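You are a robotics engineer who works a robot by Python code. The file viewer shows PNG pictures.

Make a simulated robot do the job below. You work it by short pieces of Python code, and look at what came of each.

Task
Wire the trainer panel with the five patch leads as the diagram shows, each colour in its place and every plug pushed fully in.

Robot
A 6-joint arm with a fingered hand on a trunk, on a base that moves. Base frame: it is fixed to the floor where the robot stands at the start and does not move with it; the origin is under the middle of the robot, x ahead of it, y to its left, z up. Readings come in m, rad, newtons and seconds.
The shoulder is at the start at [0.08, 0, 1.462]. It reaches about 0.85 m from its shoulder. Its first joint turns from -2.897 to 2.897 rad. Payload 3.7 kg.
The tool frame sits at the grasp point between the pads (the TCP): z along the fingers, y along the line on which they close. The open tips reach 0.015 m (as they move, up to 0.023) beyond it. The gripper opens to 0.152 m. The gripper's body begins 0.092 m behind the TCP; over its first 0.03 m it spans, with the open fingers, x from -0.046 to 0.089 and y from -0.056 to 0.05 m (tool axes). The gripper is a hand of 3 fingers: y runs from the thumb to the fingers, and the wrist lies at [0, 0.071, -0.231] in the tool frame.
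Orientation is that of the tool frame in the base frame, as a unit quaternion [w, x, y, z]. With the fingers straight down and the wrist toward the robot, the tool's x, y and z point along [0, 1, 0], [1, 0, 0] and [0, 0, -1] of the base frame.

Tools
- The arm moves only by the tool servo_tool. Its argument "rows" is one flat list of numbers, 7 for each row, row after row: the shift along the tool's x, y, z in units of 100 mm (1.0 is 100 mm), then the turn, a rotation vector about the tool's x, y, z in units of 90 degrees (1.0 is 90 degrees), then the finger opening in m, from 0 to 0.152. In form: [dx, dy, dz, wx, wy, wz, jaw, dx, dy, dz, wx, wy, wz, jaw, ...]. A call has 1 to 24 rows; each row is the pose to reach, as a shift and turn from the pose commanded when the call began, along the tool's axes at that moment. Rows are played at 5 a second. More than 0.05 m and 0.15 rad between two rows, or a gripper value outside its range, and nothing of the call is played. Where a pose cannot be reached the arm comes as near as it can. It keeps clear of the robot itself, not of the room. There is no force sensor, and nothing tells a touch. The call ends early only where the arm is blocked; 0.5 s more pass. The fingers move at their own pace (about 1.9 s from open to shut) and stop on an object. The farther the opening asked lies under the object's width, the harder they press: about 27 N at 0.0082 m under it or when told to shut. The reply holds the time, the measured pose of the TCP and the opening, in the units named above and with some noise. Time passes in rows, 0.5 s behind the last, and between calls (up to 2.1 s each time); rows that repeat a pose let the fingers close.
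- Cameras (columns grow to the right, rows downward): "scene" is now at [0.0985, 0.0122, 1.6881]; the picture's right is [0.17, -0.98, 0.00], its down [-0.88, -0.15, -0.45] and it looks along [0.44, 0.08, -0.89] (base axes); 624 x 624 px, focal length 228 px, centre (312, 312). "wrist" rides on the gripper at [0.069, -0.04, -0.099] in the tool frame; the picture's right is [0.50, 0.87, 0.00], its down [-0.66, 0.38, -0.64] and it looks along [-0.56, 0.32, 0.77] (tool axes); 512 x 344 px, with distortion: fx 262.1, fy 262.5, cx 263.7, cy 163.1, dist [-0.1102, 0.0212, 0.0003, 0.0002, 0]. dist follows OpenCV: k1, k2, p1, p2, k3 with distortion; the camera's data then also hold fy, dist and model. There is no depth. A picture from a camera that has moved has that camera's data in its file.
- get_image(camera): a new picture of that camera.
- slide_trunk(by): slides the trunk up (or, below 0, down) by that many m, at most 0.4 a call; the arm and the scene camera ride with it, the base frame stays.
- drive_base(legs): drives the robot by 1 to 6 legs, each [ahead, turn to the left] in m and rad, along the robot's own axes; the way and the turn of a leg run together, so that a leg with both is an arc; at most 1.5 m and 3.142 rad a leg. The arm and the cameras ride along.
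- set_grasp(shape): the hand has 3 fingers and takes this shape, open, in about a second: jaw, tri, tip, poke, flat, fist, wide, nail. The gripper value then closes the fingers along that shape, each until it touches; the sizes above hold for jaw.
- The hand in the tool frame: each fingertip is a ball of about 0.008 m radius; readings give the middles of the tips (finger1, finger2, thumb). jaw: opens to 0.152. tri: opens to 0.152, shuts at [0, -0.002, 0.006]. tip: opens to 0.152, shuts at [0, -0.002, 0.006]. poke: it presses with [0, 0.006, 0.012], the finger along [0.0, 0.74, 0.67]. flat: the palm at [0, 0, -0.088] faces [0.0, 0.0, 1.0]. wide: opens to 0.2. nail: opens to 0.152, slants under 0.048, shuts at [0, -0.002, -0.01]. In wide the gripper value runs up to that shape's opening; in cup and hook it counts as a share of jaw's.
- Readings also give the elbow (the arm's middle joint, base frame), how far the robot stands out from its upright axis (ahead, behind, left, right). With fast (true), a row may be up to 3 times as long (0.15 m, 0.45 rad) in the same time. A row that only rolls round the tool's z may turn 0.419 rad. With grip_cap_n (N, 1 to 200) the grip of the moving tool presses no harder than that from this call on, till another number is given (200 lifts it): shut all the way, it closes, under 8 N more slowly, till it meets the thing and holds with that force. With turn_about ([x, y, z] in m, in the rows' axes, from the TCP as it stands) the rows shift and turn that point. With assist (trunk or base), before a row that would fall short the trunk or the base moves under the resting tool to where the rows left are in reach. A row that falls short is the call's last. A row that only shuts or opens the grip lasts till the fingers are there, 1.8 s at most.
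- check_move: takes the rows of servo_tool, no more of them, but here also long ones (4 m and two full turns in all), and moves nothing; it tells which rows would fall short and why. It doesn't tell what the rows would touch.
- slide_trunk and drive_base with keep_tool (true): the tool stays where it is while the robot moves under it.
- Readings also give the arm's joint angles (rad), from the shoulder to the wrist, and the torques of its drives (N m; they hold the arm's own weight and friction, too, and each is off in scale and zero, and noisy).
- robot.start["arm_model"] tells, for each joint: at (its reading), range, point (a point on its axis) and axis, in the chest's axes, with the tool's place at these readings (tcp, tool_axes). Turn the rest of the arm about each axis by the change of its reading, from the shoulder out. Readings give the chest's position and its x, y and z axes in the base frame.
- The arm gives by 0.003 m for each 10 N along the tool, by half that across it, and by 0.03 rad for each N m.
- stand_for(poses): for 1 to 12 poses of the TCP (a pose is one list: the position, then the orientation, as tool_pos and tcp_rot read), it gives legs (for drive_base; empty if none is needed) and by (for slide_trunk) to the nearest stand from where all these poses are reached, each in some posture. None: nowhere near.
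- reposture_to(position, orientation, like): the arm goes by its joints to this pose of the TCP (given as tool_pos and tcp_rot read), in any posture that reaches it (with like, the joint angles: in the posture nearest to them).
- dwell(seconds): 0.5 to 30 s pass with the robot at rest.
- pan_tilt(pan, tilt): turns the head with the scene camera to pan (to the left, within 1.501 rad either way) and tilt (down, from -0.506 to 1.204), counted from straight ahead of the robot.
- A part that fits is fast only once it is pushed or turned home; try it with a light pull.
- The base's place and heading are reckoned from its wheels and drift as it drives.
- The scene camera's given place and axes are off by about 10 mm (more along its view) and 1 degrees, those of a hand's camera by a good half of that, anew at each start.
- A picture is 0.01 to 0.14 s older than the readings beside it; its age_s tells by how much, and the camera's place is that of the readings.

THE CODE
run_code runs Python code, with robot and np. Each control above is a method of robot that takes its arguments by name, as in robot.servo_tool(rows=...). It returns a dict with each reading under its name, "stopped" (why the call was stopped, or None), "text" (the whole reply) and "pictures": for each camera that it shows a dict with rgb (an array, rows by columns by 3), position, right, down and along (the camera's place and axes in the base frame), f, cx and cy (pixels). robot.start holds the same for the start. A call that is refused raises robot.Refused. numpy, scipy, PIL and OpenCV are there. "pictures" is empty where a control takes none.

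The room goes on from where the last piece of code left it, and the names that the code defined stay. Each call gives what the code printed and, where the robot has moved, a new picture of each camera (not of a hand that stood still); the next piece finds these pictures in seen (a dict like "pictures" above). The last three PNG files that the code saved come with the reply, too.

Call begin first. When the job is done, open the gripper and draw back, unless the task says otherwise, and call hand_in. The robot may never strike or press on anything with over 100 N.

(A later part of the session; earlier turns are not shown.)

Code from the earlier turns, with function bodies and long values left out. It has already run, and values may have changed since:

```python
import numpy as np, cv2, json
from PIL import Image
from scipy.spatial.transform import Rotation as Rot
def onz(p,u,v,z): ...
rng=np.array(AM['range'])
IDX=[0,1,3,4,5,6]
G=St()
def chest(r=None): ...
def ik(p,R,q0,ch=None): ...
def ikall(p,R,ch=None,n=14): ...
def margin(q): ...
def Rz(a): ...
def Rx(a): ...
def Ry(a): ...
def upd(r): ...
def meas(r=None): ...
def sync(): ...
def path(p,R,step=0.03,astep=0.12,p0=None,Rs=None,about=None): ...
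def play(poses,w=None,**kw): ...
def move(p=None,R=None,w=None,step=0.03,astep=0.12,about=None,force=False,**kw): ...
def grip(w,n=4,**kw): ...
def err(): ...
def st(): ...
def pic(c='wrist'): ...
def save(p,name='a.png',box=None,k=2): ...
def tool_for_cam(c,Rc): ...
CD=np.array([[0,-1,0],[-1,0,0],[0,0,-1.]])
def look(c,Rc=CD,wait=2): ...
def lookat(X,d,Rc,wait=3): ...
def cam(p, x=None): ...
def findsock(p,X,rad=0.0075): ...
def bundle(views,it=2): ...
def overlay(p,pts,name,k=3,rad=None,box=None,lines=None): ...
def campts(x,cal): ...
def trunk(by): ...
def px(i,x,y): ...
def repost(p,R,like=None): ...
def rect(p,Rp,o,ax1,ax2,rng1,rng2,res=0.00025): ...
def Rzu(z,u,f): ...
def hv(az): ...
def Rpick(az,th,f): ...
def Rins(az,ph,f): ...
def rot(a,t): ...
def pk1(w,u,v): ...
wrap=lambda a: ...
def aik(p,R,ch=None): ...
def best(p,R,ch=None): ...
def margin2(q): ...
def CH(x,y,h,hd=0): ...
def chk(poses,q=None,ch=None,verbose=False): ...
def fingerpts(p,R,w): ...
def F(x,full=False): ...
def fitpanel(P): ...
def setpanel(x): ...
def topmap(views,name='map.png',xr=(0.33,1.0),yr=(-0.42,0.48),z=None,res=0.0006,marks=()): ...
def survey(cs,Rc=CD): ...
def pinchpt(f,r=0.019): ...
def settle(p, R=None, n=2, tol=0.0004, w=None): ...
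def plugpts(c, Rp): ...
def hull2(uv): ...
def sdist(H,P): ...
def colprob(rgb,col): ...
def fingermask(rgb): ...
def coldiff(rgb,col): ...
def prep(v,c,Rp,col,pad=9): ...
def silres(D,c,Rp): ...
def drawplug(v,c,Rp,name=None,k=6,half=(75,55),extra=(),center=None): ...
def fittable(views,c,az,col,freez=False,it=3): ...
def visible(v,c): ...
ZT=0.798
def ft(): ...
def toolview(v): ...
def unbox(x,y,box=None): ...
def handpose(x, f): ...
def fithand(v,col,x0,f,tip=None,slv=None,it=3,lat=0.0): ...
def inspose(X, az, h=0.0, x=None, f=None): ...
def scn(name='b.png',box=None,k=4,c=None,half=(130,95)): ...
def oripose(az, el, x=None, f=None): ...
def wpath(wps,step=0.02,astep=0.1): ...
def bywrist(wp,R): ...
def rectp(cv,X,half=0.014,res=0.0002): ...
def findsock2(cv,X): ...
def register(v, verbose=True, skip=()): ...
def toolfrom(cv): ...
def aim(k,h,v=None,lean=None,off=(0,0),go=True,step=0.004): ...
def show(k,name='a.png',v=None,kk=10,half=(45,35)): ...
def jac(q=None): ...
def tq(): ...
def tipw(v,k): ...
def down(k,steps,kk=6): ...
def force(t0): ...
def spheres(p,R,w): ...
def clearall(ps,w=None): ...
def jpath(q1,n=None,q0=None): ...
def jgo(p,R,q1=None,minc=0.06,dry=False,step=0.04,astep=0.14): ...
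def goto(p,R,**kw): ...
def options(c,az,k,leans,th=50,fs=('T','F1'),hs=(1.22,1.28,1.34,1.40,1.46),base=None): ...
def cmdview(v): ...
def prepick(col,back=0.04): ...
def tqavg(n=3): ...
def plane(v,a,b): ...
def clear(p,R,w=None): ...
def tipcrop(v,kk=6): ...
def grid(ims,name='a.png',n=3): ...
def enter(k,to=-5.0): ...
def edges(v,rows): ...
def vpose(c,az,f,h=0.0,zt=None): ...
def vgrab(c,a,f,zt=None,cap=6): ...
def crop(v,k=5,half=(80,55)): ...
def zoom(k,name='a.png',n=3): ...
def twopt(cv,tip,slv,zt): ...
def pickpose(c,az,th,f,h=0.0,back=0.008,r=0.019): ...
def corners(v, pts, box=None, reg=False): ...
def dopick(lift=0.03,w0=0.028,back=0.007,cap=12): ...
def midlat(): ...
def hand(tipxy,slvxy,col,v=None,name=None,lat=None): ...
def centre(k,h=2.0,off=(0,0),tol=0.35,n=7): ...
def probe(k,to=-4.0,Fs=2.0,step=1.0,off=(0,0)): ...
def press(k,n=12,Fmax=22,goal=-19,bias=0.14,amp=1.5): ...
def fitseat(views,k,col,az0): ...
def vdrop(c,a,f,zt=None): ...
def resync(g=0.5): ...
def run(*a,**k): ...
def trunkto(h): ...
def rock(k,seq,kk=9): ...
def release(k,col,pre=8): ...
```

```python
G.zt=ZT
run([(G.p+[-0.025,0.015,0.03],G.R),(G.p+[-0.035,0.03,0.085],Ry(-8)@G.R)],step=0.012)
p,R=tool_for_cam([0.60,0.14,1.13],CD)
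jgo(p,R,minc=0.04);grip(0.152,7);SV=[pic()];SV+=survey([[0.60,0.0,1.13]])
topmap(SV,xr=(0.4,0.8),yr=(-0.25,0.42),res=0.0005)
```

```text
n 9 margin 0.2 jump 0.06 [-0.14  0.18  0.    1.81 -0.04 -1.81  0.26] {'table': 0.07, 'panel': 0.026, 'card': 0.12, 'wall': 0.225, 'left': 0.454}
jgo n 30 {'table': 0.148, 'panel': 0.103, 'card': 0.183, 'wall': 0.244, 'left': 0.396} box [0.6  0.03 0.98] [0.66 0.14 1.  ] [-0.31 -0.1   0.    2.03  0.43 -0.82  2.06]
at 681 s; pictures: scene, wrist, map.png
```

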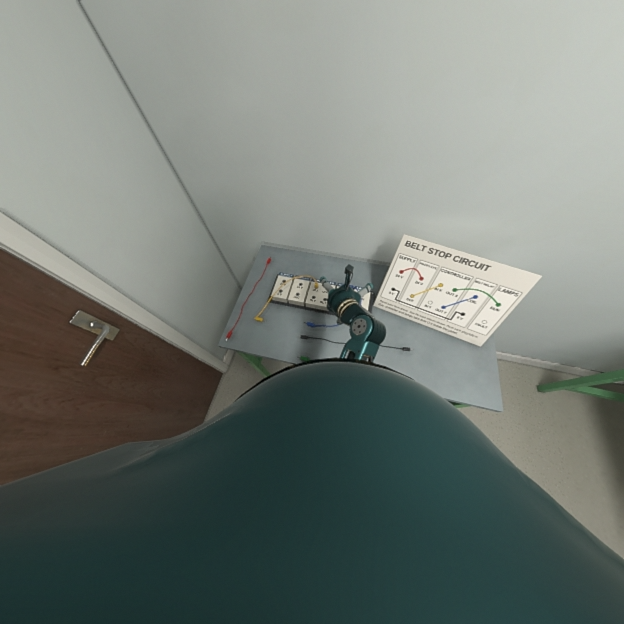

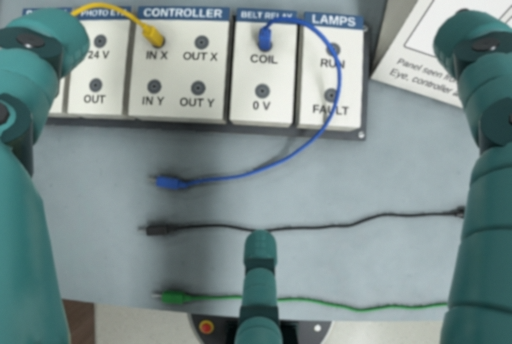

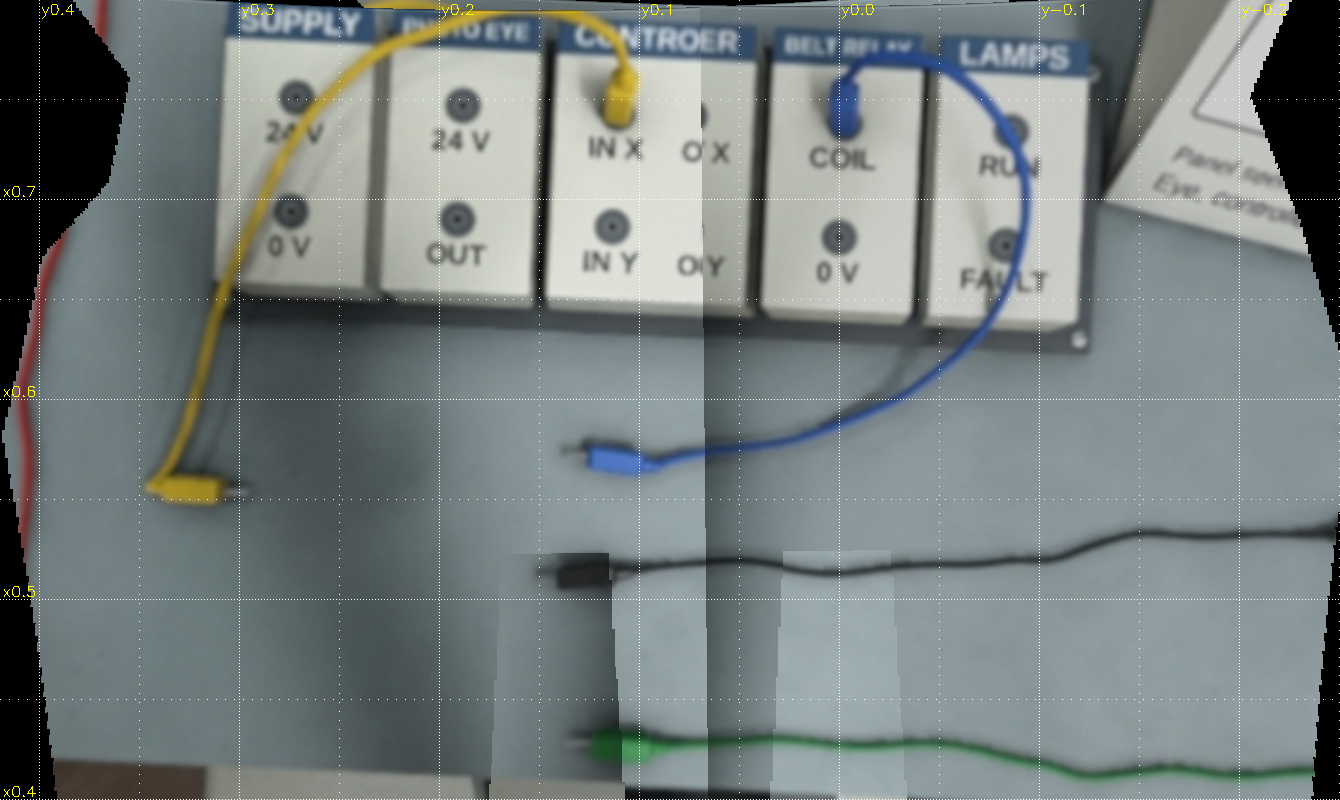

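```python
import inspect
v=pic();topmap([v],xr=(0.38,0.85),yr=(-0.35,0.4),res=0.0007)
save(v['rgb'],'a.png',k=2)
print(st() if callable(st) else '')
print(G.p,G.R.round(2),G.r['joint angles'])
options(np.array([0.570,0.111,ZT+0.006]),82,'OUTY',[150,165,180,195,210,225,240],fs=('T',))
```

```text
t 680.7 pos [0.6036 0.0003 1.0027] err mm [0.9 0.1 0.2] deg [ 0.1   0.14 -0.07] w 0.1514 q [0.243, -0.108, 0.0, 2.049, 0.904, -1.154, 1.583] chest [0.1009, 0.0003, 1.4381]
None
[0.6027 0.0002 1.0025] [[ 0.66 -0.38  0.64]
 [-0.5  -0.87  0.  ]
 [ 0.56 -0.32 -0.76]] [0.243, -0.108, 0.0, 2.049, 0.904, -1.154, 1.583]
T 1.22 pick 0.17 [ 0.3  0.2  1.5  1.6 -1.7  1.8] []
T 1.28 pick 0.16 [ 0.3  0.2  1.3  1.6 -1.7  1.5] []
T 1.34 pick 0.16 [ 0.3  0.3  1.   1.5 -1.7  1.3] []
at 681 s; pictures: map.png, a.png
```

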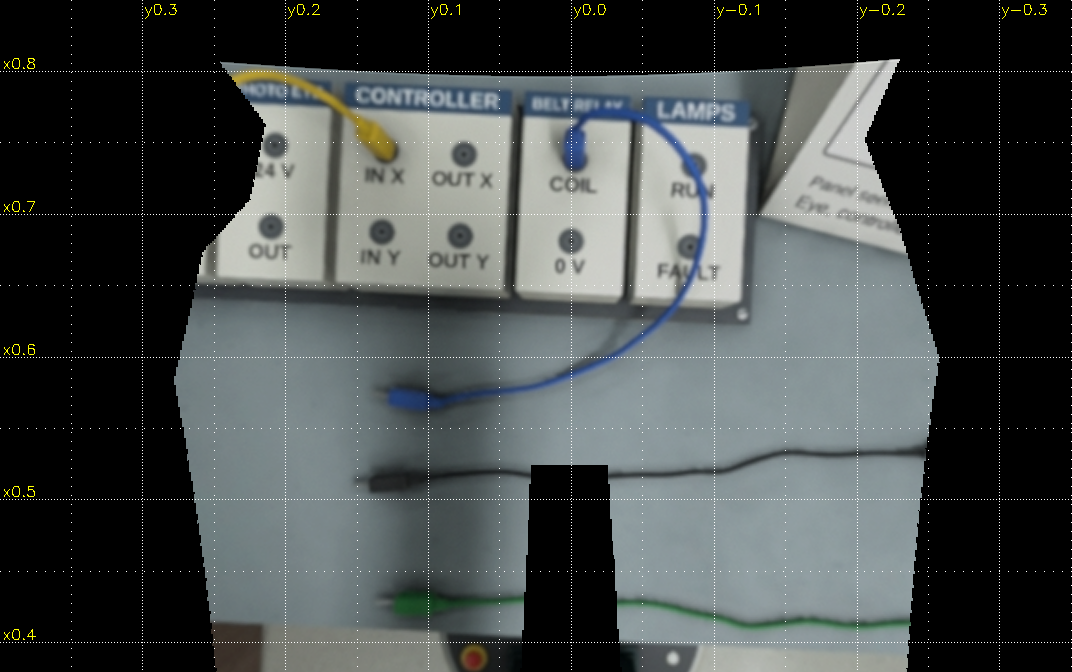

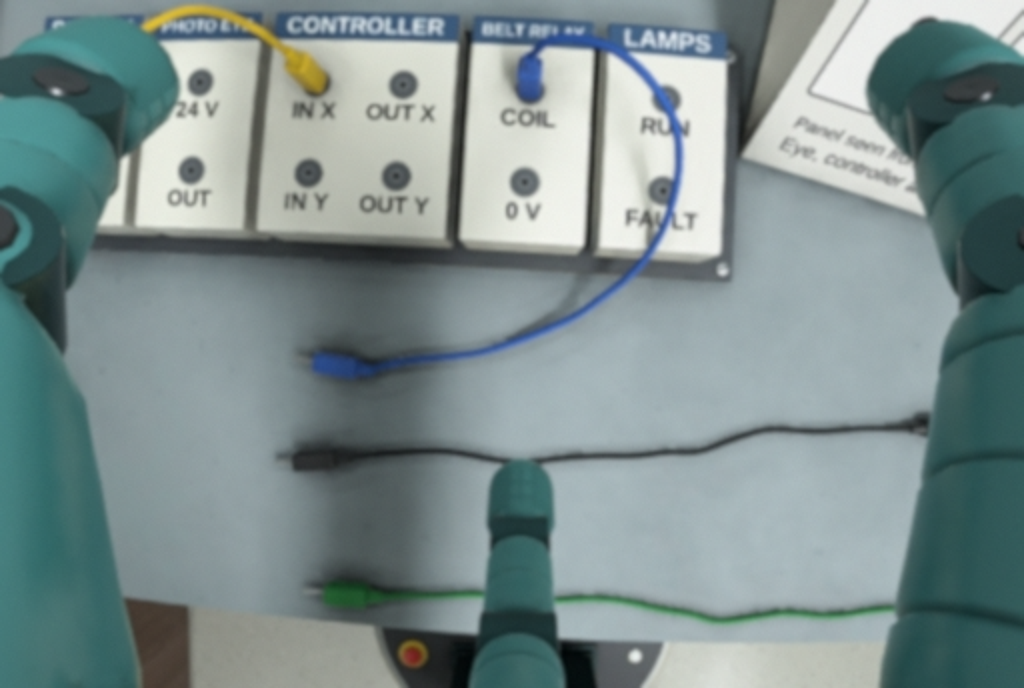

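```python
c0,C=chest()
for f in ['T','F1','F2']:
  for a in (-91,89):
    for h in (1.25,1.32,1.40):
        ch=(np.array([c0[0],c0[1],h]),C)
        p,R=vpose((0.408,-0.285),a,f);p2,R2=vpose((0.565,-0.16),a+25,f)
        for q in aik(p,R,ch):
            if margin(q)>0:
                e,m,j,q2=chk(path(p+[0,0,0.05],R,p0=p,Rs=R)+path(p2+[0,0,0.05],R2,p0=p+[0,0,0.05],Rs=R)+path(p2,R2,p0=p2+[0,0,0.05],Rs=R2),q,ch)
                print(f,a,h,q.round(1)[IDX],e,round(m,2),round(j,2),q2.round(1)[IDX],{k:round(v,3) for k,v in clear(p2,R2,0.034).items()})
print()
for az in (80,88,100,110):
  for h in (1.15,1.22,1.28,1.34):
    ch=(np.array([c0[0],c0[1],h]),C);p,R=pickpose((0.428,0.11),az,50,'T')
    print(az,h,[(q.round(1)[IDX],round(margin(q),2)) for q in aik(p,R,ch) if margin(q)>-0.15])
print(rng)
```

```text
T -91 1.25 [ 1.1  0.2  2.   0.6 -1.8  2.3] 0 0.08 0.08 [ 0.5  0.3  1.9  0.6 -1.7  2.4] {'table': np.float64(-0.0), 'panel': np.float64(0.028), 'card': np.float64(0.072), 'wall': np.float64(0.285), 'left': np.float64(0.714)}
T -91 1.32 [ 1.1  0.1  1.9  0.6 -1.6  2.2] 0 0.29 0.08 [ 0.5  0.2  1.7  0.6 -1.5  2.2] {'table': np.float64(-0.0), 'panel': np.float64(0.028), 'card': np.float64(0.072), 'wall': np.float64(0.285), 'left': np.float64(0.714)}
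T -91 1.4 [ 1.1  0.1  1.6  0.6 -1.3  2. ] 0 0.54 0.1 [ 0.5  0.2  1.4  0.6 -1.2  2.1] {'table': np.float64(-0.0), 'panel': np.float64(0.028), 'card': np.float64(0.072), 'wall': np.float64(0.285), 'left': np.float64(0.714)}
F1 89 1.25 [ 0.8  0.1  2.1 -0.1 -1.5 -3. ] 0 0.0 0.1 [ 0.3  0.2  1.9 -0.2 -1.5 -2.9] {'table': np.float64(-0.0), 'panel': np.float64(0.048), 'card': np.float64(0.067), 'wall': np.float64(0.31), 'left': np.float64(0.665)}
F1 89 1.32 [ 0.8  0.   1.9 -0.1 -1.3 -2.9] 0 0.04 0.1 [ 0.3  0.2  1.7 -0.2 -1.3 -2.9] {'table': np.float64(-0.0), 'panel': np.float64(0.048), 'card': np.float64(0.067), 'wall': np.float64(0.31), 'left': np.float64(0.665)}
F1 89 1.4 [ 0.8 -0.   1.7 -0.2 -1.  -2.9] 0 0.09 0.1 [ 0.3  0.2  1.5 -0.2 -1.  -2.8] {'table': np.float64(-0.0), 'panel': np.float64(0.048), 'card': np.float64(0.067), 'wall': np.float64(0.31), 'left': np.float64(0.665)}
F2 -91 1.25 [ 0.7  0.2  2.  -0.7 -1.9 -2.1] 1 -0.06 0.08 [ 0.2  0.4  1.7 -0.7 -1.9 -2. ] {'table': np.float64(-0.0), 'panel': np.float64(0.028), 'card': np.float64(0.078), 'wall': np.float64(0.312), 'left': np.float64(0.64)}
F2 -91 1.32 [ 0.7  0.1  1.8 -0.7 -1.7 -1.9] 0 0.12 0.08 [ 0.2  0.3  1.6 -0.7 -1.7 -1.9] {'table': np.float64(-0.0), 'panel': np.float64(0.028), 'card': np.float64(0.078), 'wall': np.float64(0.312), 'left': np.float64(0.64)}
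F2 -91 1.4 [ 0.7  0.1  1.5 -0.7 -1.5 -1.7] 0 0.34 0.11 [ 0.2  0.3  1.3 -0.7 -1.5 -1.7] {'table': np.float64(-0.0), 'panel': np.float64(0.028), 'card': np.float64(0.078), 'wall': np.float64(0.312), 'left': np.float64(0.64)}
F2 89 1.4 [ 1.1  0.3  1.3  0.6 -1.9  1.2] 1 -0.03 0.13 [ 0.5  0.5  1.   0.6 -1.7  1.2] {'table': np.float64(-0.0), 'panel': np.float64(0.048), 'card': np.float64(0.067), 'wall': np.float64(0.267), 'left': np.float64(0.687)}

80 1.15 [(array([ 0.5, -0.1,  2.2,  1.8, -1.9,  2.2]), np.float64(0.15))]
80 1.22 [(array([ 0.5, -0.2,  2. ,  1.7, -1.9,  1.9]), np.float64(0.11))]
80 1.28 [(array([ 0.5, -0.2,  1.8,  1.6, -1.9,  1.6]), np.float64(0.1))]
80 1.34 [(array([ 0.5, -0.1,  1.5,  1.5, -1.9,  1.4]), np.float64(0.1))]
88 1.15 [(array([ 0.5, -0. ,  2.1,  1.8, -1.9,  2.2]), np.float64(0.07))]
88 1.22 [(array([ 0.5, -0.1,  1.9,  1.7, -2. ,  1.9]), np.float64(0.02))]
88 1.28 [(array([ 0.5, -0.1,  1.7,  1.6, -2. ,  1.6]), np.float64(0.01))]
88 1.34 [(array([ 0.5, -0.1,  1.4,  1.5, -2. ,  1.4]), np.float64(0.01))]
100 1.15 [(array([ 0.4,  0.1,  2. ,  1.9, -2. ,  2.2]), np.float64(-0.04))]
100 1.22 [(array([ 0.4,  0. ,  1.8,  1.7, -2.1,  1.9]), np.float64(-0.1))]
100 1.28 [(array([ 0.4,  0. ,  1.6,  1.6, -2.1,  1.6]), np.float64(-0.12))]
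100 1.34 [(array([ 0.4,  0.1,  1.3,  1.4, -2.1,  1.3]), np.float64(-0.11))]
110 1.15 [(array([ 0.3,  0.2,  1.9,  1.9, -2.1,  2.2]), np.float64(-0.14))]
110 1.22 []
110 1.28 []
110 1.34 []
[[-2.8623  2.8623]
 [-1.1519  2.1642]
 [ 0.      0.    ]
 [ 0.0349  2.5656]
 [-2.8623  2.8623]
 [-2.0071  0.9599]
 [-3.002   3.002 ]]
at 681 s; pictures: none, as the robot has not moved
```

```python
G.zt=ZT
G.c=np.array([0.408,-0.285,ZT+0.006]);G.az=-91
p,R=vpose(G.c,G.az,'T',0.045)
move(G.p,w=0.04);grip(0.04,6)
run([(p+[0,0,0.08],R),(p,R)],step=0.025,minc=0.02)
G.v=pic();a=fittable([G.v],G.c,G.az,'g');print(a)
drawplug(G.v,a[0],Rz(a[1]),'a.png',half=(90,60));save(G.v['rgb'],'b.png',k=2)
```

```text
n 19 margin 0.42 jump 0.07 [ 1.08  0.06  0.    1.61  0.62 -1.34  2.04] {'table': 0.045, 'panel': 0.138, 'card': 0.193, 'wall': 0.321, 'left': 0.555}
(array([ 0.4113, -0.2805,  0.804 ]), np.float64(-91.60348528211769), np.float64(0.15943963764082597))
at 689 s; pictures: scene, wrist, a.png, b.png
```

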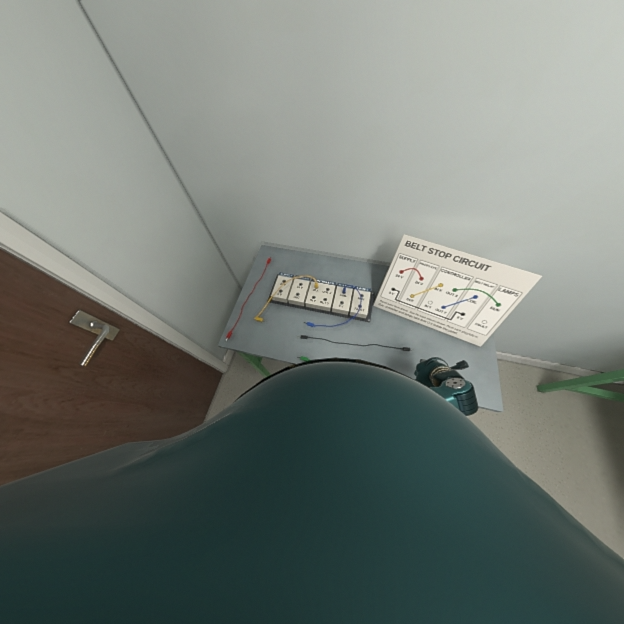

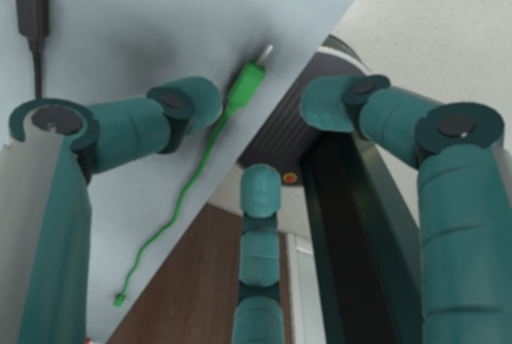

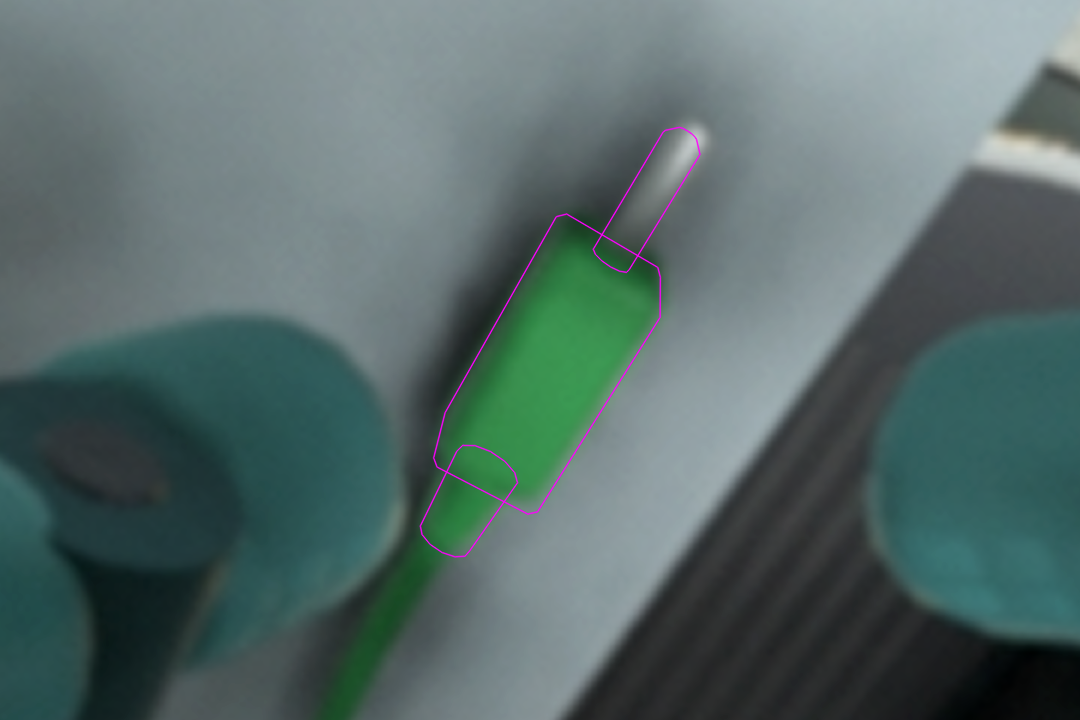

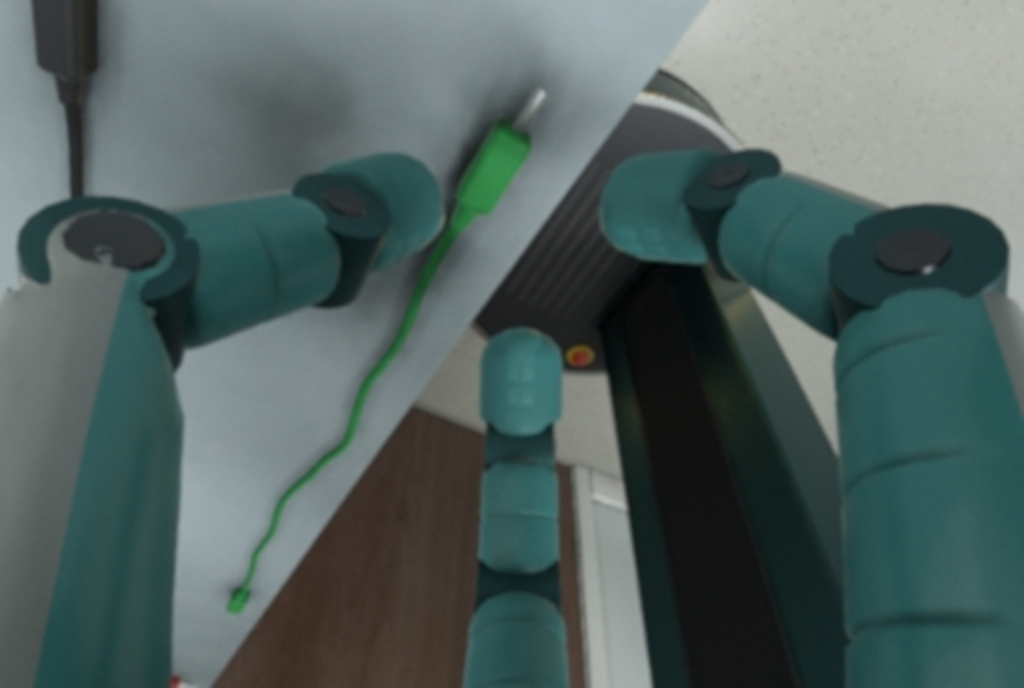

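```python
G.c,G.az=a[0],a[1]
im=vgrab(G.c,G.az,'T',ZT,cap=9);save(im,'a.png',k=1)
```

```text
[ 0.1 -0.1  0.4]
0.0192 [[10.8, 6.4, 3.1], [-12.5, 7.9, 4.8], [0.6, -17.3, 6.1]]
0.0192 [[10.8, 6.4, 3.1], [-12.5, 7.9, 4.8], [0.6, -17.3, 6.1]]
at 695 s; pictures: scene, wrist, a.png
```

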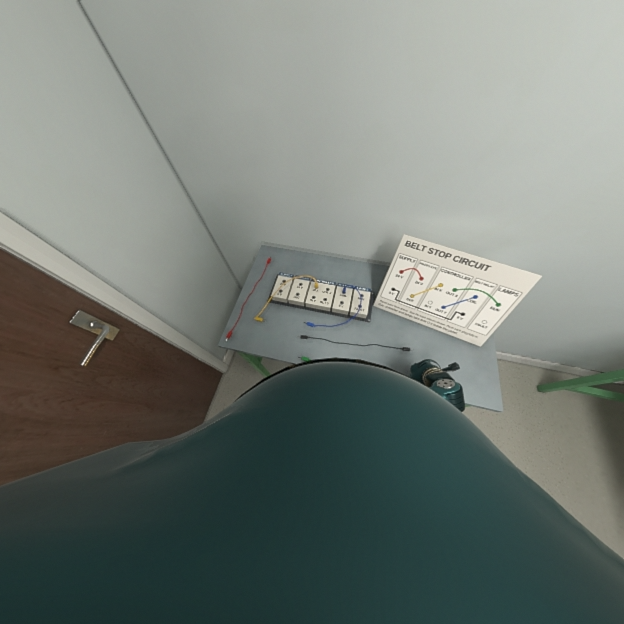

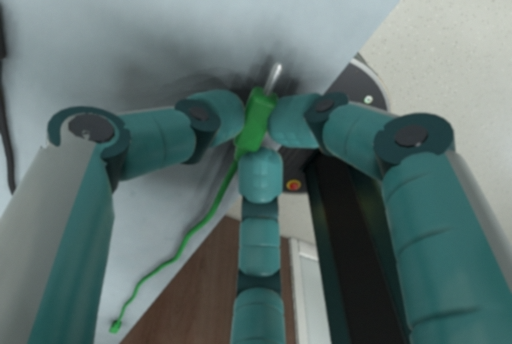

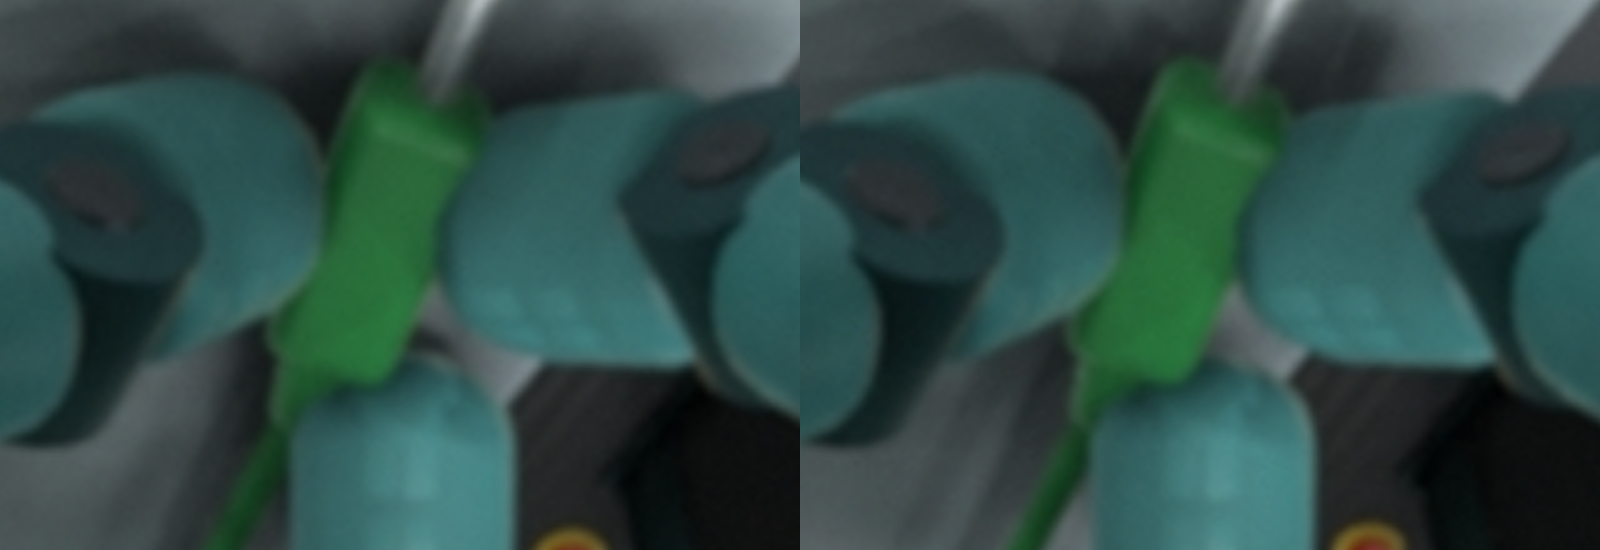

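```python
w=[vpose((0.411,-0.275),-91,'T',0.035),vpose((0.49,-0.25),-78,'T',0.06),vpose((0.565,-0.205),-66,'T',0.06),vpose((0.57,-0.16),-66,'T',0.04),vpose((0.57,-0.16),-66,'T',0.015)]
run(w,step=0.012,minc=0.0);print(G.r['width'],ft())
G.v=pic();save(G.v['rgb'],'b.png',k=2)
```

```text
n 27 margin 0.65 jump 0.05 [ 0.54  0.23  0.    1.28  0.62 -1.14  2.03] {'table': 0.015, 'panel': 0.039, 'card': 0.076, 'wall': 0.28, 'left': 0.718}
0.019 [[10.8, 6.4, 3.1], [-13.0, 6.7, 4.7], [0.6, -17.3, 6.1]]
at 701 s; pictures: scene, wrist, b.png
```

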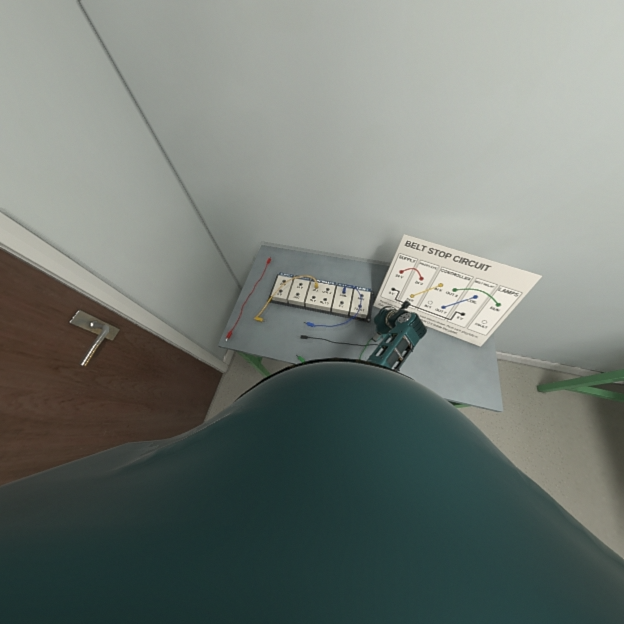

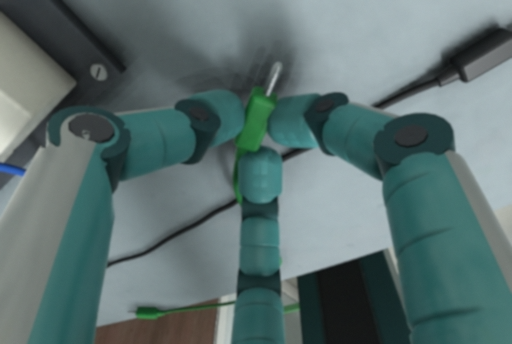

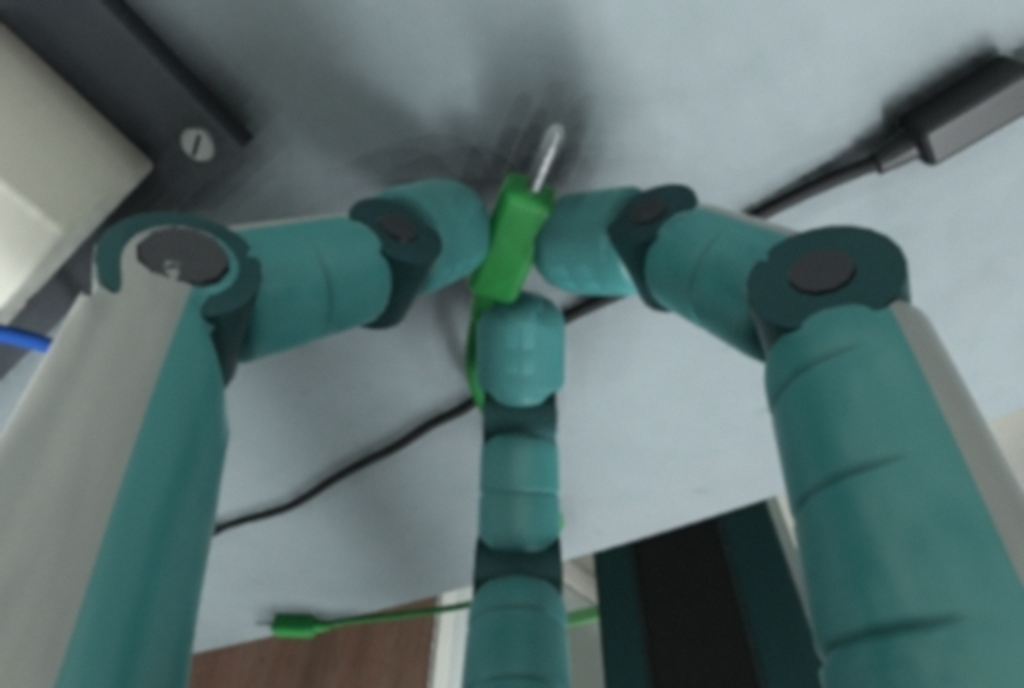

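```python
cv=cam(G.v)
for n,uv in dict(L=(147,313),Lsl=(163,313),c1=(230,303),c2=(295,307),e1=(100,326),e2=(230,293),e3=(385,249),x=(240,203),c3=(281,261)).items():
    print(n,onz(cv,uv,ZT+0.004).round(3))
```

```text
Traceback (most recent call last):
  File "code110", line 4, in <module>
    print(n,onz(cv,uv,ZT+0.004).round(3))
            ~~~^^^^^^^^^^^^^^^^
TypeError: onz() missing 1 required positional argument: 'z'
at 701 s; pictures: none, as the robot has not moved
```

```python
for n,uv in dict(L=(147,313),Lsl=(163,313),c1=(230,303),c2=(295,307),e1=(100,326),e2=(230,293),e3=(385,249),x=(240,203),c3=(281,261)).items():
    print(n,onz(cv,*uv,ZT+0.004).round(3))
```

```text
L [0.416 0.131 0.802]
Lsl [0.406 0.111 0.802]
c1 [0.386 0.013 0.802]
c2 [ 0.331 -0.043  0.802]
e1 [0.416 0.254 0.802]
e2 [ 0.407 -0.006  0.802]
e3 [ 0.395 -0.172  0.802]
x [ 0.517 -0.109  0.802]
c3 [ 0.434 -0.089  0.802]
at 701 s; pictures: none, as the robot has not moved
```

```python
ims=[]
for wp in [[vpose((0.58,-0.17),-66,'T',0.07),vpose((0.60,-0.14),-55,'T',0.13)],[vpose((0.64,-0.07),-40,'T',0.18)]]:
    run(wp,step=0.012,minc=0.01);v=pic();ims.append(v['rgb']);print(G.r['width'])
save(np.vstack(ims),'b.png',k=2)
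```

```text
n 11 margin 0.47 jump 0.05 [ 0.47  0.32  0.    1.58  0.6  -1.54  2.15] {'table': 0.026, 'panel': 0.047, 'card': 0.079, 'wall': 0.241, 'left': 0.7}
0.019
n 8 margin 0.32 jump 0.02 [ 0.3   0.44  0.    1.58  0.64 -1.68  2.16] {'table': 0.136, 'panel': 0.096, 'card': 0.111, 'wall': 0.193, 'left': 0.621}
0.019
at 707 s; pictures: scene, wrist, b.png
```

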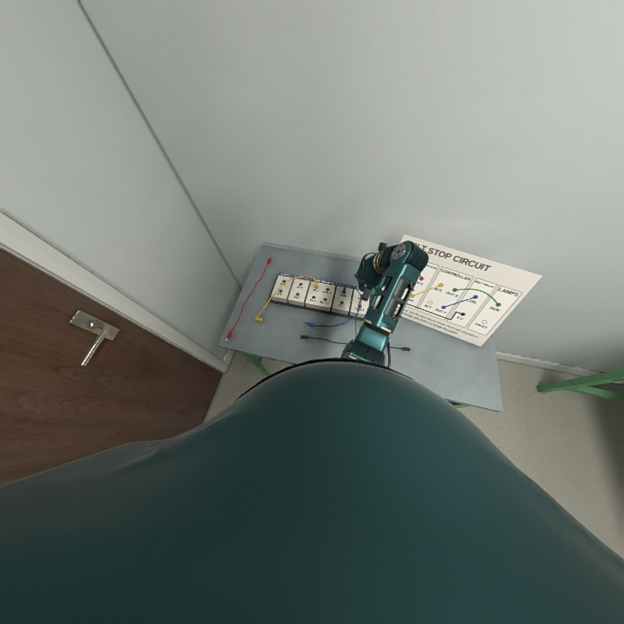

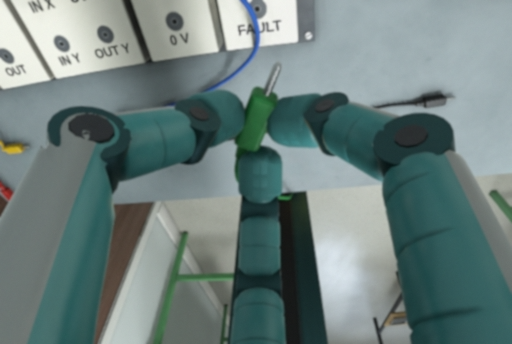

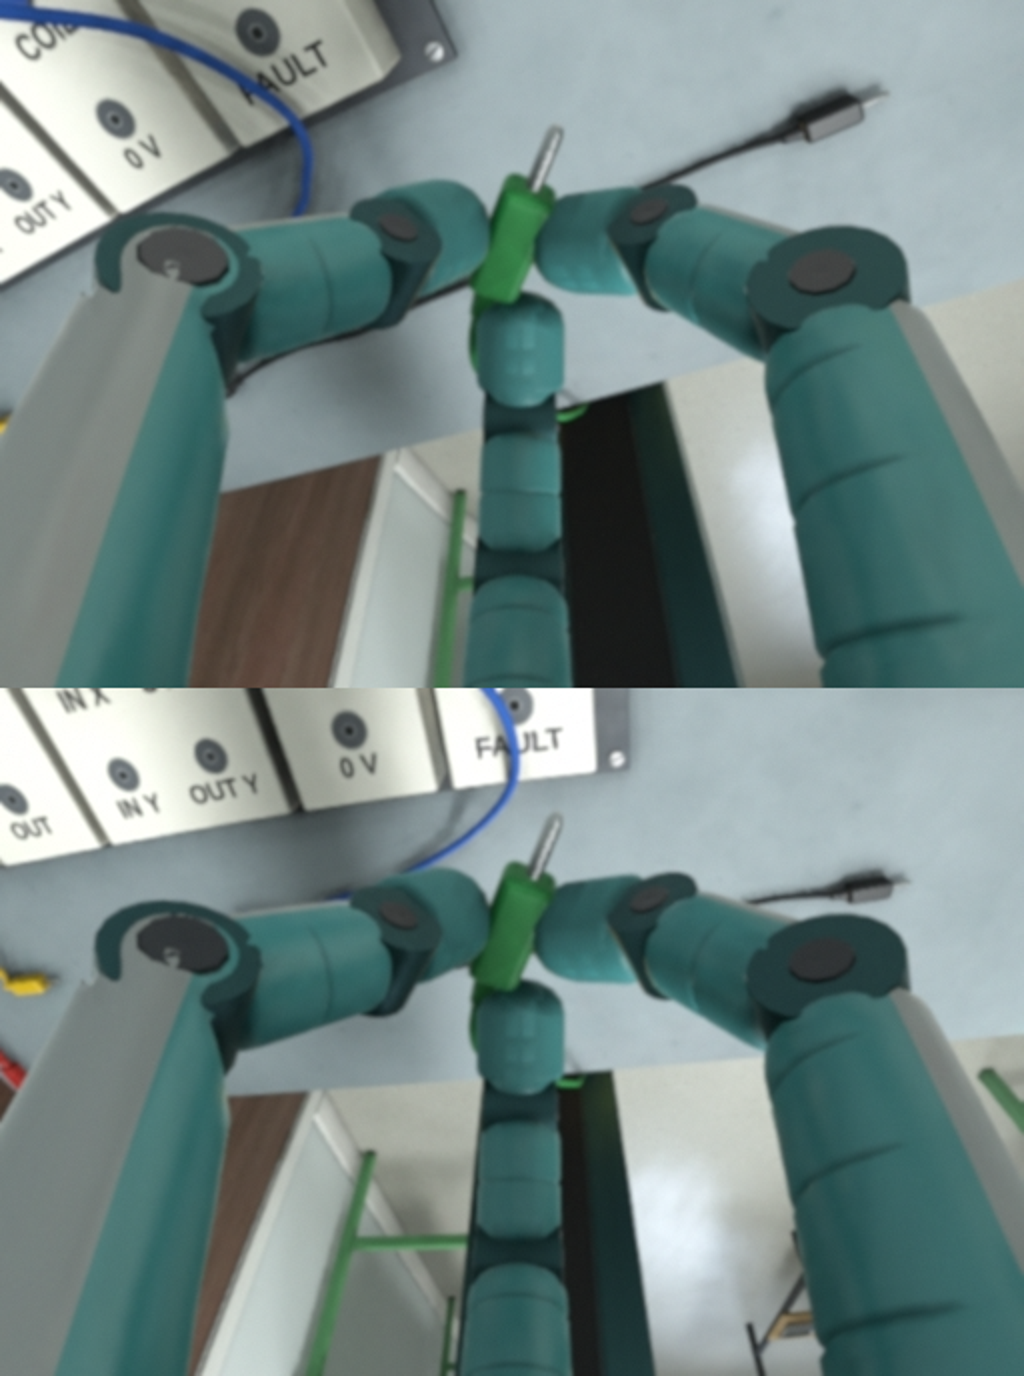

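```python
print(onz(cam(v),285,196,ZT).round(3))
run([vpose((0.63,-0.07),-20,'T',0.18)],step=0.012,minc=0.01);v=pic();print(G.r['width'])
save(v['rgb'],'b.png',k=2)
im=cv2.resize(v['rgb'][140:260,220:380],None,fx=6,fy=6,interpolation=cv2.INTER_CUBIC);Image.fromarray(np.clip(im*1.4,0,255).astype(np.uint8)).save('a.png')
```

```text
[ 0.387 -0.066  0.798]
n 4 margin 0.14 jump 0.07 [ 0.32  0.49  0.    1.5   0.74 -1.87  1.87] {'table': 0.18, 'panel': 0.135, 'card': 0.129, 'wall': 0.194, 'left': 0.613}
0.019
at 709 s; pictures: scene, wrist, b.png, a.png
```

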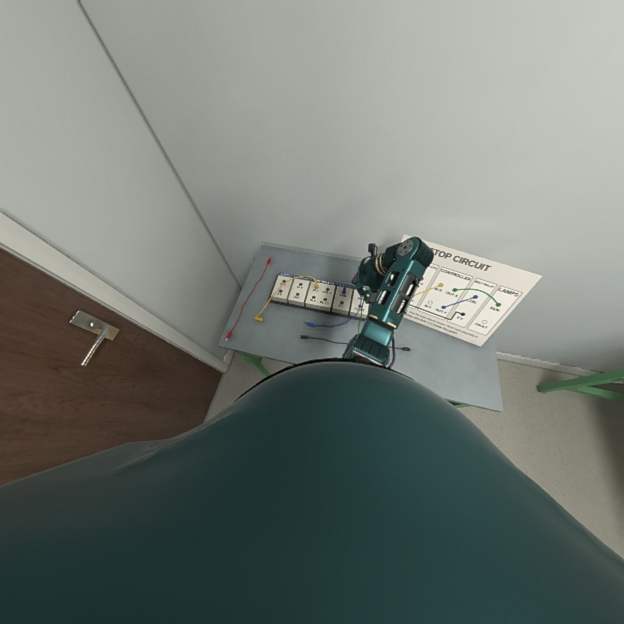

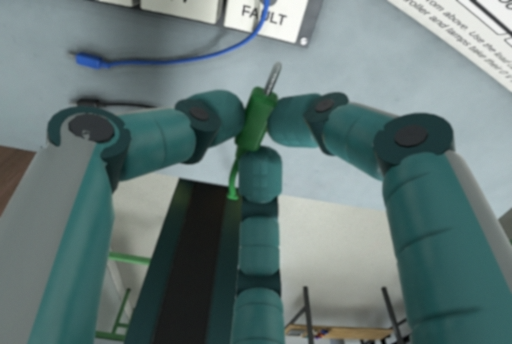

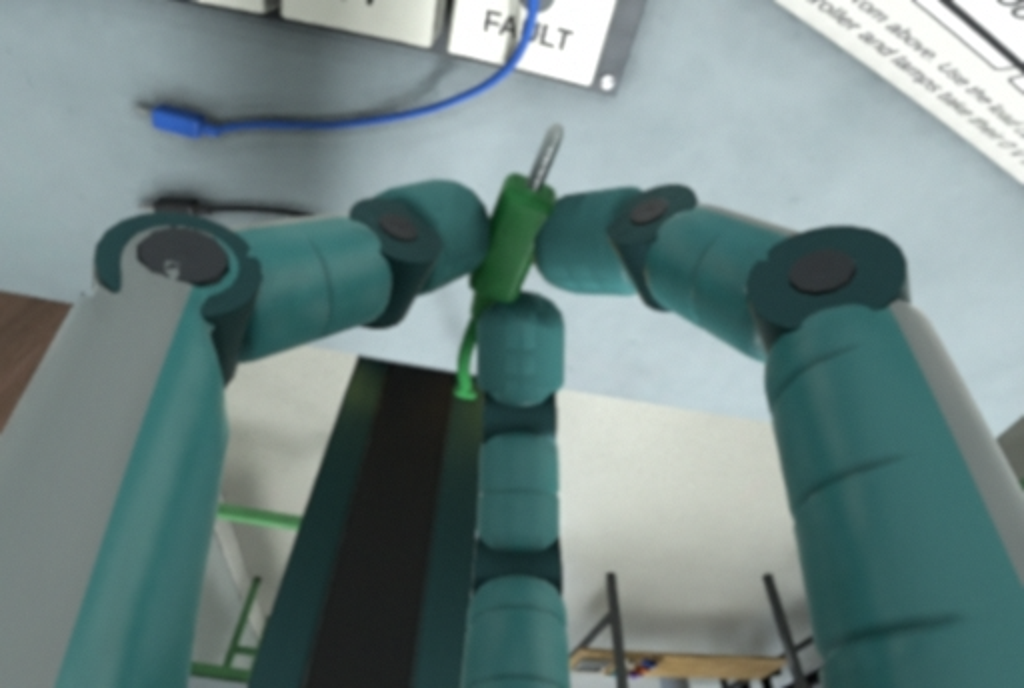

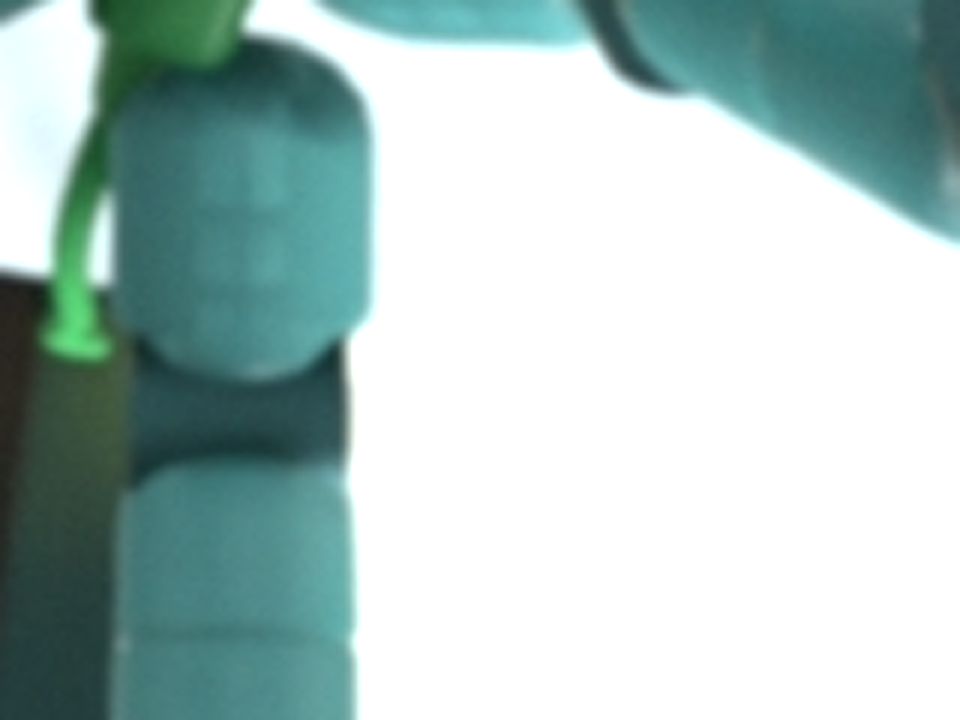

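```python
def vt(c,a,h,tilt,f='T',taz=None):
    # upright grip pose, plug centre at c, h above the table; whole thing pitched so the pin rises by tilt
    p,R=vpose(c,a,f,h);C_=np.array([c[0],c[1],ZT+0.006+h]);Q=Rot.from_rotvec(-np.radians(tilt)*hv((a if taz is None else taz)+90)).as_matrix()
    return C_+Q@(p-C_),Q@R
for a_ in (-20,-40,-60):
  for tl in (40,55,70):
    w=[vt((0.59,-0.06),a_,0.225,tl*0.4,taz=0),vt((0.53,-0.06),a_,0.28,tl*0.7,taz=0),vt((0.47,-0.06),a_,0.33,tl,taz=0),vt((0.45,-0.06),a_,0.38,tl,taz=0),vt((0.45,-0.06),a_,0.44,tl,taz=0),vt((0.52,-0.06),a_,0.44,tl,taz=0)]
    print(a_,tl,end=' ');run(w,dry=True)
```

```text
-20 40 n 23 margin -0.34 jump 0.16 [ 0.68  0.48  0.    2.72  1.45 -2.04  2.47] {'table': 0.191, 'panel': 0.148, 'card': 0.16, 'wall': 0.22, 'left': 0.603}
-20 55 n 23 margin -0.35 jump 0.18 [ 0.81  0.2   0.    2.78  1.45 -1.82  2.05] {'table': 0.19, 'panel': 0.148, 'card': 0.161, 'wall': 0.224, 'left': 0.603}
-20 70 n 24 margin -0.23 jump 0.16 [ 0.91 -0.09  0.    2.71  1.54 -1.62  1.53] {'table': 0.188, 'panel': 0.146, 'card': 0.158, 'wall': 0.222, 'left': 0.603}
-40 40 n 24 margin -0.41 jump 0.18 [ 0.68  0.4   0.    2.8   1.25 -1.91  2.65] {'table': 0.188, 'panel': 0.145, 'card': 0.158, 'wall': 0.216, 'left': 0.611}
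-40 55 n 25 margin -0.36 jump 0.17 [ 0.81  0.08  0.    2.81  1.31 -1.61  2.21] {'table': 0.187, 'panel': 0.144, 'card': 0.156, 'wall': 0.216, 'left': 0.611}
-40 70 n 25 margin -0.21 jump 0.15 [ 0.9  -0.21  0.    2.7   1.53 -1.38  1.67] {'table': 0.186, 'panel': 0.144, 'card': 0.156, 'wall': 0.218, 'left': 0.611}
-60 40 n 27 margin -0.49 jump 0.22 [ 0.64  0.33  0.    2.87  0.98 -1.83  2.85] {'table': 0.185, 'panel': 0.142, 'card': 0.152, 'wall': 0.21, 'left': 0.613}
-60 55 n 27 margin -0.39 jump 0.17 [ 0.77 -0.04  0.    2.85  1.12 -1.4   2.42] {'table': 0.185, 'panel': 0.142, 'card': 0.153, 'wall': 0.212, 'left': 0.614}
-60 70 n 28 margin -0.2 jump 0.17 [ 0.84 -0.33  0.    2.7   1.48 -1.11  1.83] {'table': 0.184, 'panel': 0.141, 'card': 0.152, 'wall': 0.212, 'left': 0.614}
at 709 s; pictures: none, as the robot has not moved
```

```python
for a_ in (-50,-70,-90):
  for tl in (30,45,60):
    w=[vt((0.56,-0.16),(a_-20)/2,0.20,tl*0.3,taz=-25),vt((0.47,-0.27),a_,0.24,tl*0.5,taz=-45),vt((0.385,-0.36),a_,0.28,tl*0.7,taz=-60),vt((0.385,-0.37),a_,0.43,tl,taz=-60),vt((0.50,-0.30),a_,0.43,tl,taz=-45)]
    print(a_,tl,end=' ');run(w,dry=True)
```

```text
-50 30 n 36 margin -0.33 jump 0.09 [ 0.98  0.66  0.    2.31  1.06 -2.19  2.25] {'table': 0.183, 'panel': 0.14, 'card': 0.149, 'wall': 0.216, 'left': 0.628}
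-50 45 n 36 margin -0.19 jump 0.1 [ 1.02  0.48  0.    2.49  0.99 -2.01  2.02] {'table': 0.183, 'panel': 0.14, 'card': 0.151, 'wall': 0.218, 'left': 0.628}
-50 60 n 36 margin -0.04 jump 0.12 [ 1.06  0.24  0.    2.58  0.95 -1.73  1.7 ] {'table': 0.183, 'panel': 0.14, 'card': 0.152, 'wall': 0.219, 'left': 0.627}
-70 30 n 36 margin -0.16 jump 0.1 [ 0.98  0.6   0.    2.4   0.88 -2.04  2.45] {'table': 0.183, 'panel': 0.14, 'card': 0.148, 'wall': 0.216, 'left': 0.629}
-70 45 n 36 margin 0.0 jump 0.11 [ 1.01  0.39  0.    2.55  0.85 -1.8   2.23] {'table': 0.183, 'panel': 0.14, 'card': 0.149, 'wall': 0.218, 'left': 0.628}
-70 60 n 36 margin -0.05 jump 0.13 [ 1.04  0.13  0.    2.59  0.88 -1.45  1.9 ] {'table': 0.183, 'panel': 0.14, 'card': 0.151, 'wall': 0.219, 'left': 0.628}
-90 30 n 37 margin -0.03 jump 0.1 [ 0.94  0.54  0.    2.48  0.65 -1.93  2.66] {'table': 0.183, 'panel': 0.139, 'card': 0.146, 'wall': 0.214, 'left': 0.627}
-90 45 n 37 margin -0.05 jump 0.11 [ 0.96  0.3   0.    2.6   0.64 -1.61  2.46] {'table': 0.183, 'panel': 0.14, 'card': 0.148, 'wall': 0.215, 'left': 0.627}
-90 60 n 37 margin -0.07 jump 0.12 [ 0.99  0.03  0.    2.6   0.74 -1.17  2.15] {'table': 0.183, 'panel': 0.14, 'card': 0.149, 'wall': 0.217, 'left': 0.626}
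at 709 s; pictures: none, as the robot has not moved
```

```python
trunkto(1.465)
a_=-65;tl=50
w=[vt((0.56,-0.16),(a_-20)/2,0.20,tl*0.3,taz=-25),vt((0.47,-0.27),a_,0.24,tl*0.5,taz=-45),vt((0.385,-0.36),a_,0.28,tl*0.7,taz=-60),vt((0.385,-0.37),a_,0.43,tl,taz=-60),vt((0.54,-0.30),a_,0.43,tl,taz=-45)]
run(w,dry=True)
ims=[]
for wp in w[:2]:
    run([wp],step=0.01,minc=0.02);v=pic();ims.append(v['rgb']);print(G.r['width'])
save(np.vstack(ims),'b.png',k=2)
```

```text
trunk 1.4679 margin 0.13 [-0.9  0.1 -1.1]
n 38 margin 0.03 jump 0.12 [ 0.9   0.26  0.    2.45  0.75 -1.59  1.97] {'table': 0.183, 'panel': 0.14, 'card': 0.15, 'wall': 0.218, 'left': 0.628}
n 12 margin 0.22 jump 0.06 [ 0.61  0.15  0.    1.94  0.74 -1.67  1.85] {'table': 0.181, 'panel': 0.138, 'card': 0.148, 'wall': 0.21, 'left': 0.62}
0.019
n 15 margin 0.34 jump 0.03 [ 1.    0.02  0.    2.18  0.78 -1.61  1.84] {'table': 0.199, 'panel': 0.183, 'card': 0.204, 'wall': 0.312, 'left': 0.712}
0.019
at 717 s; pictures: scene, wrist, b.png
```

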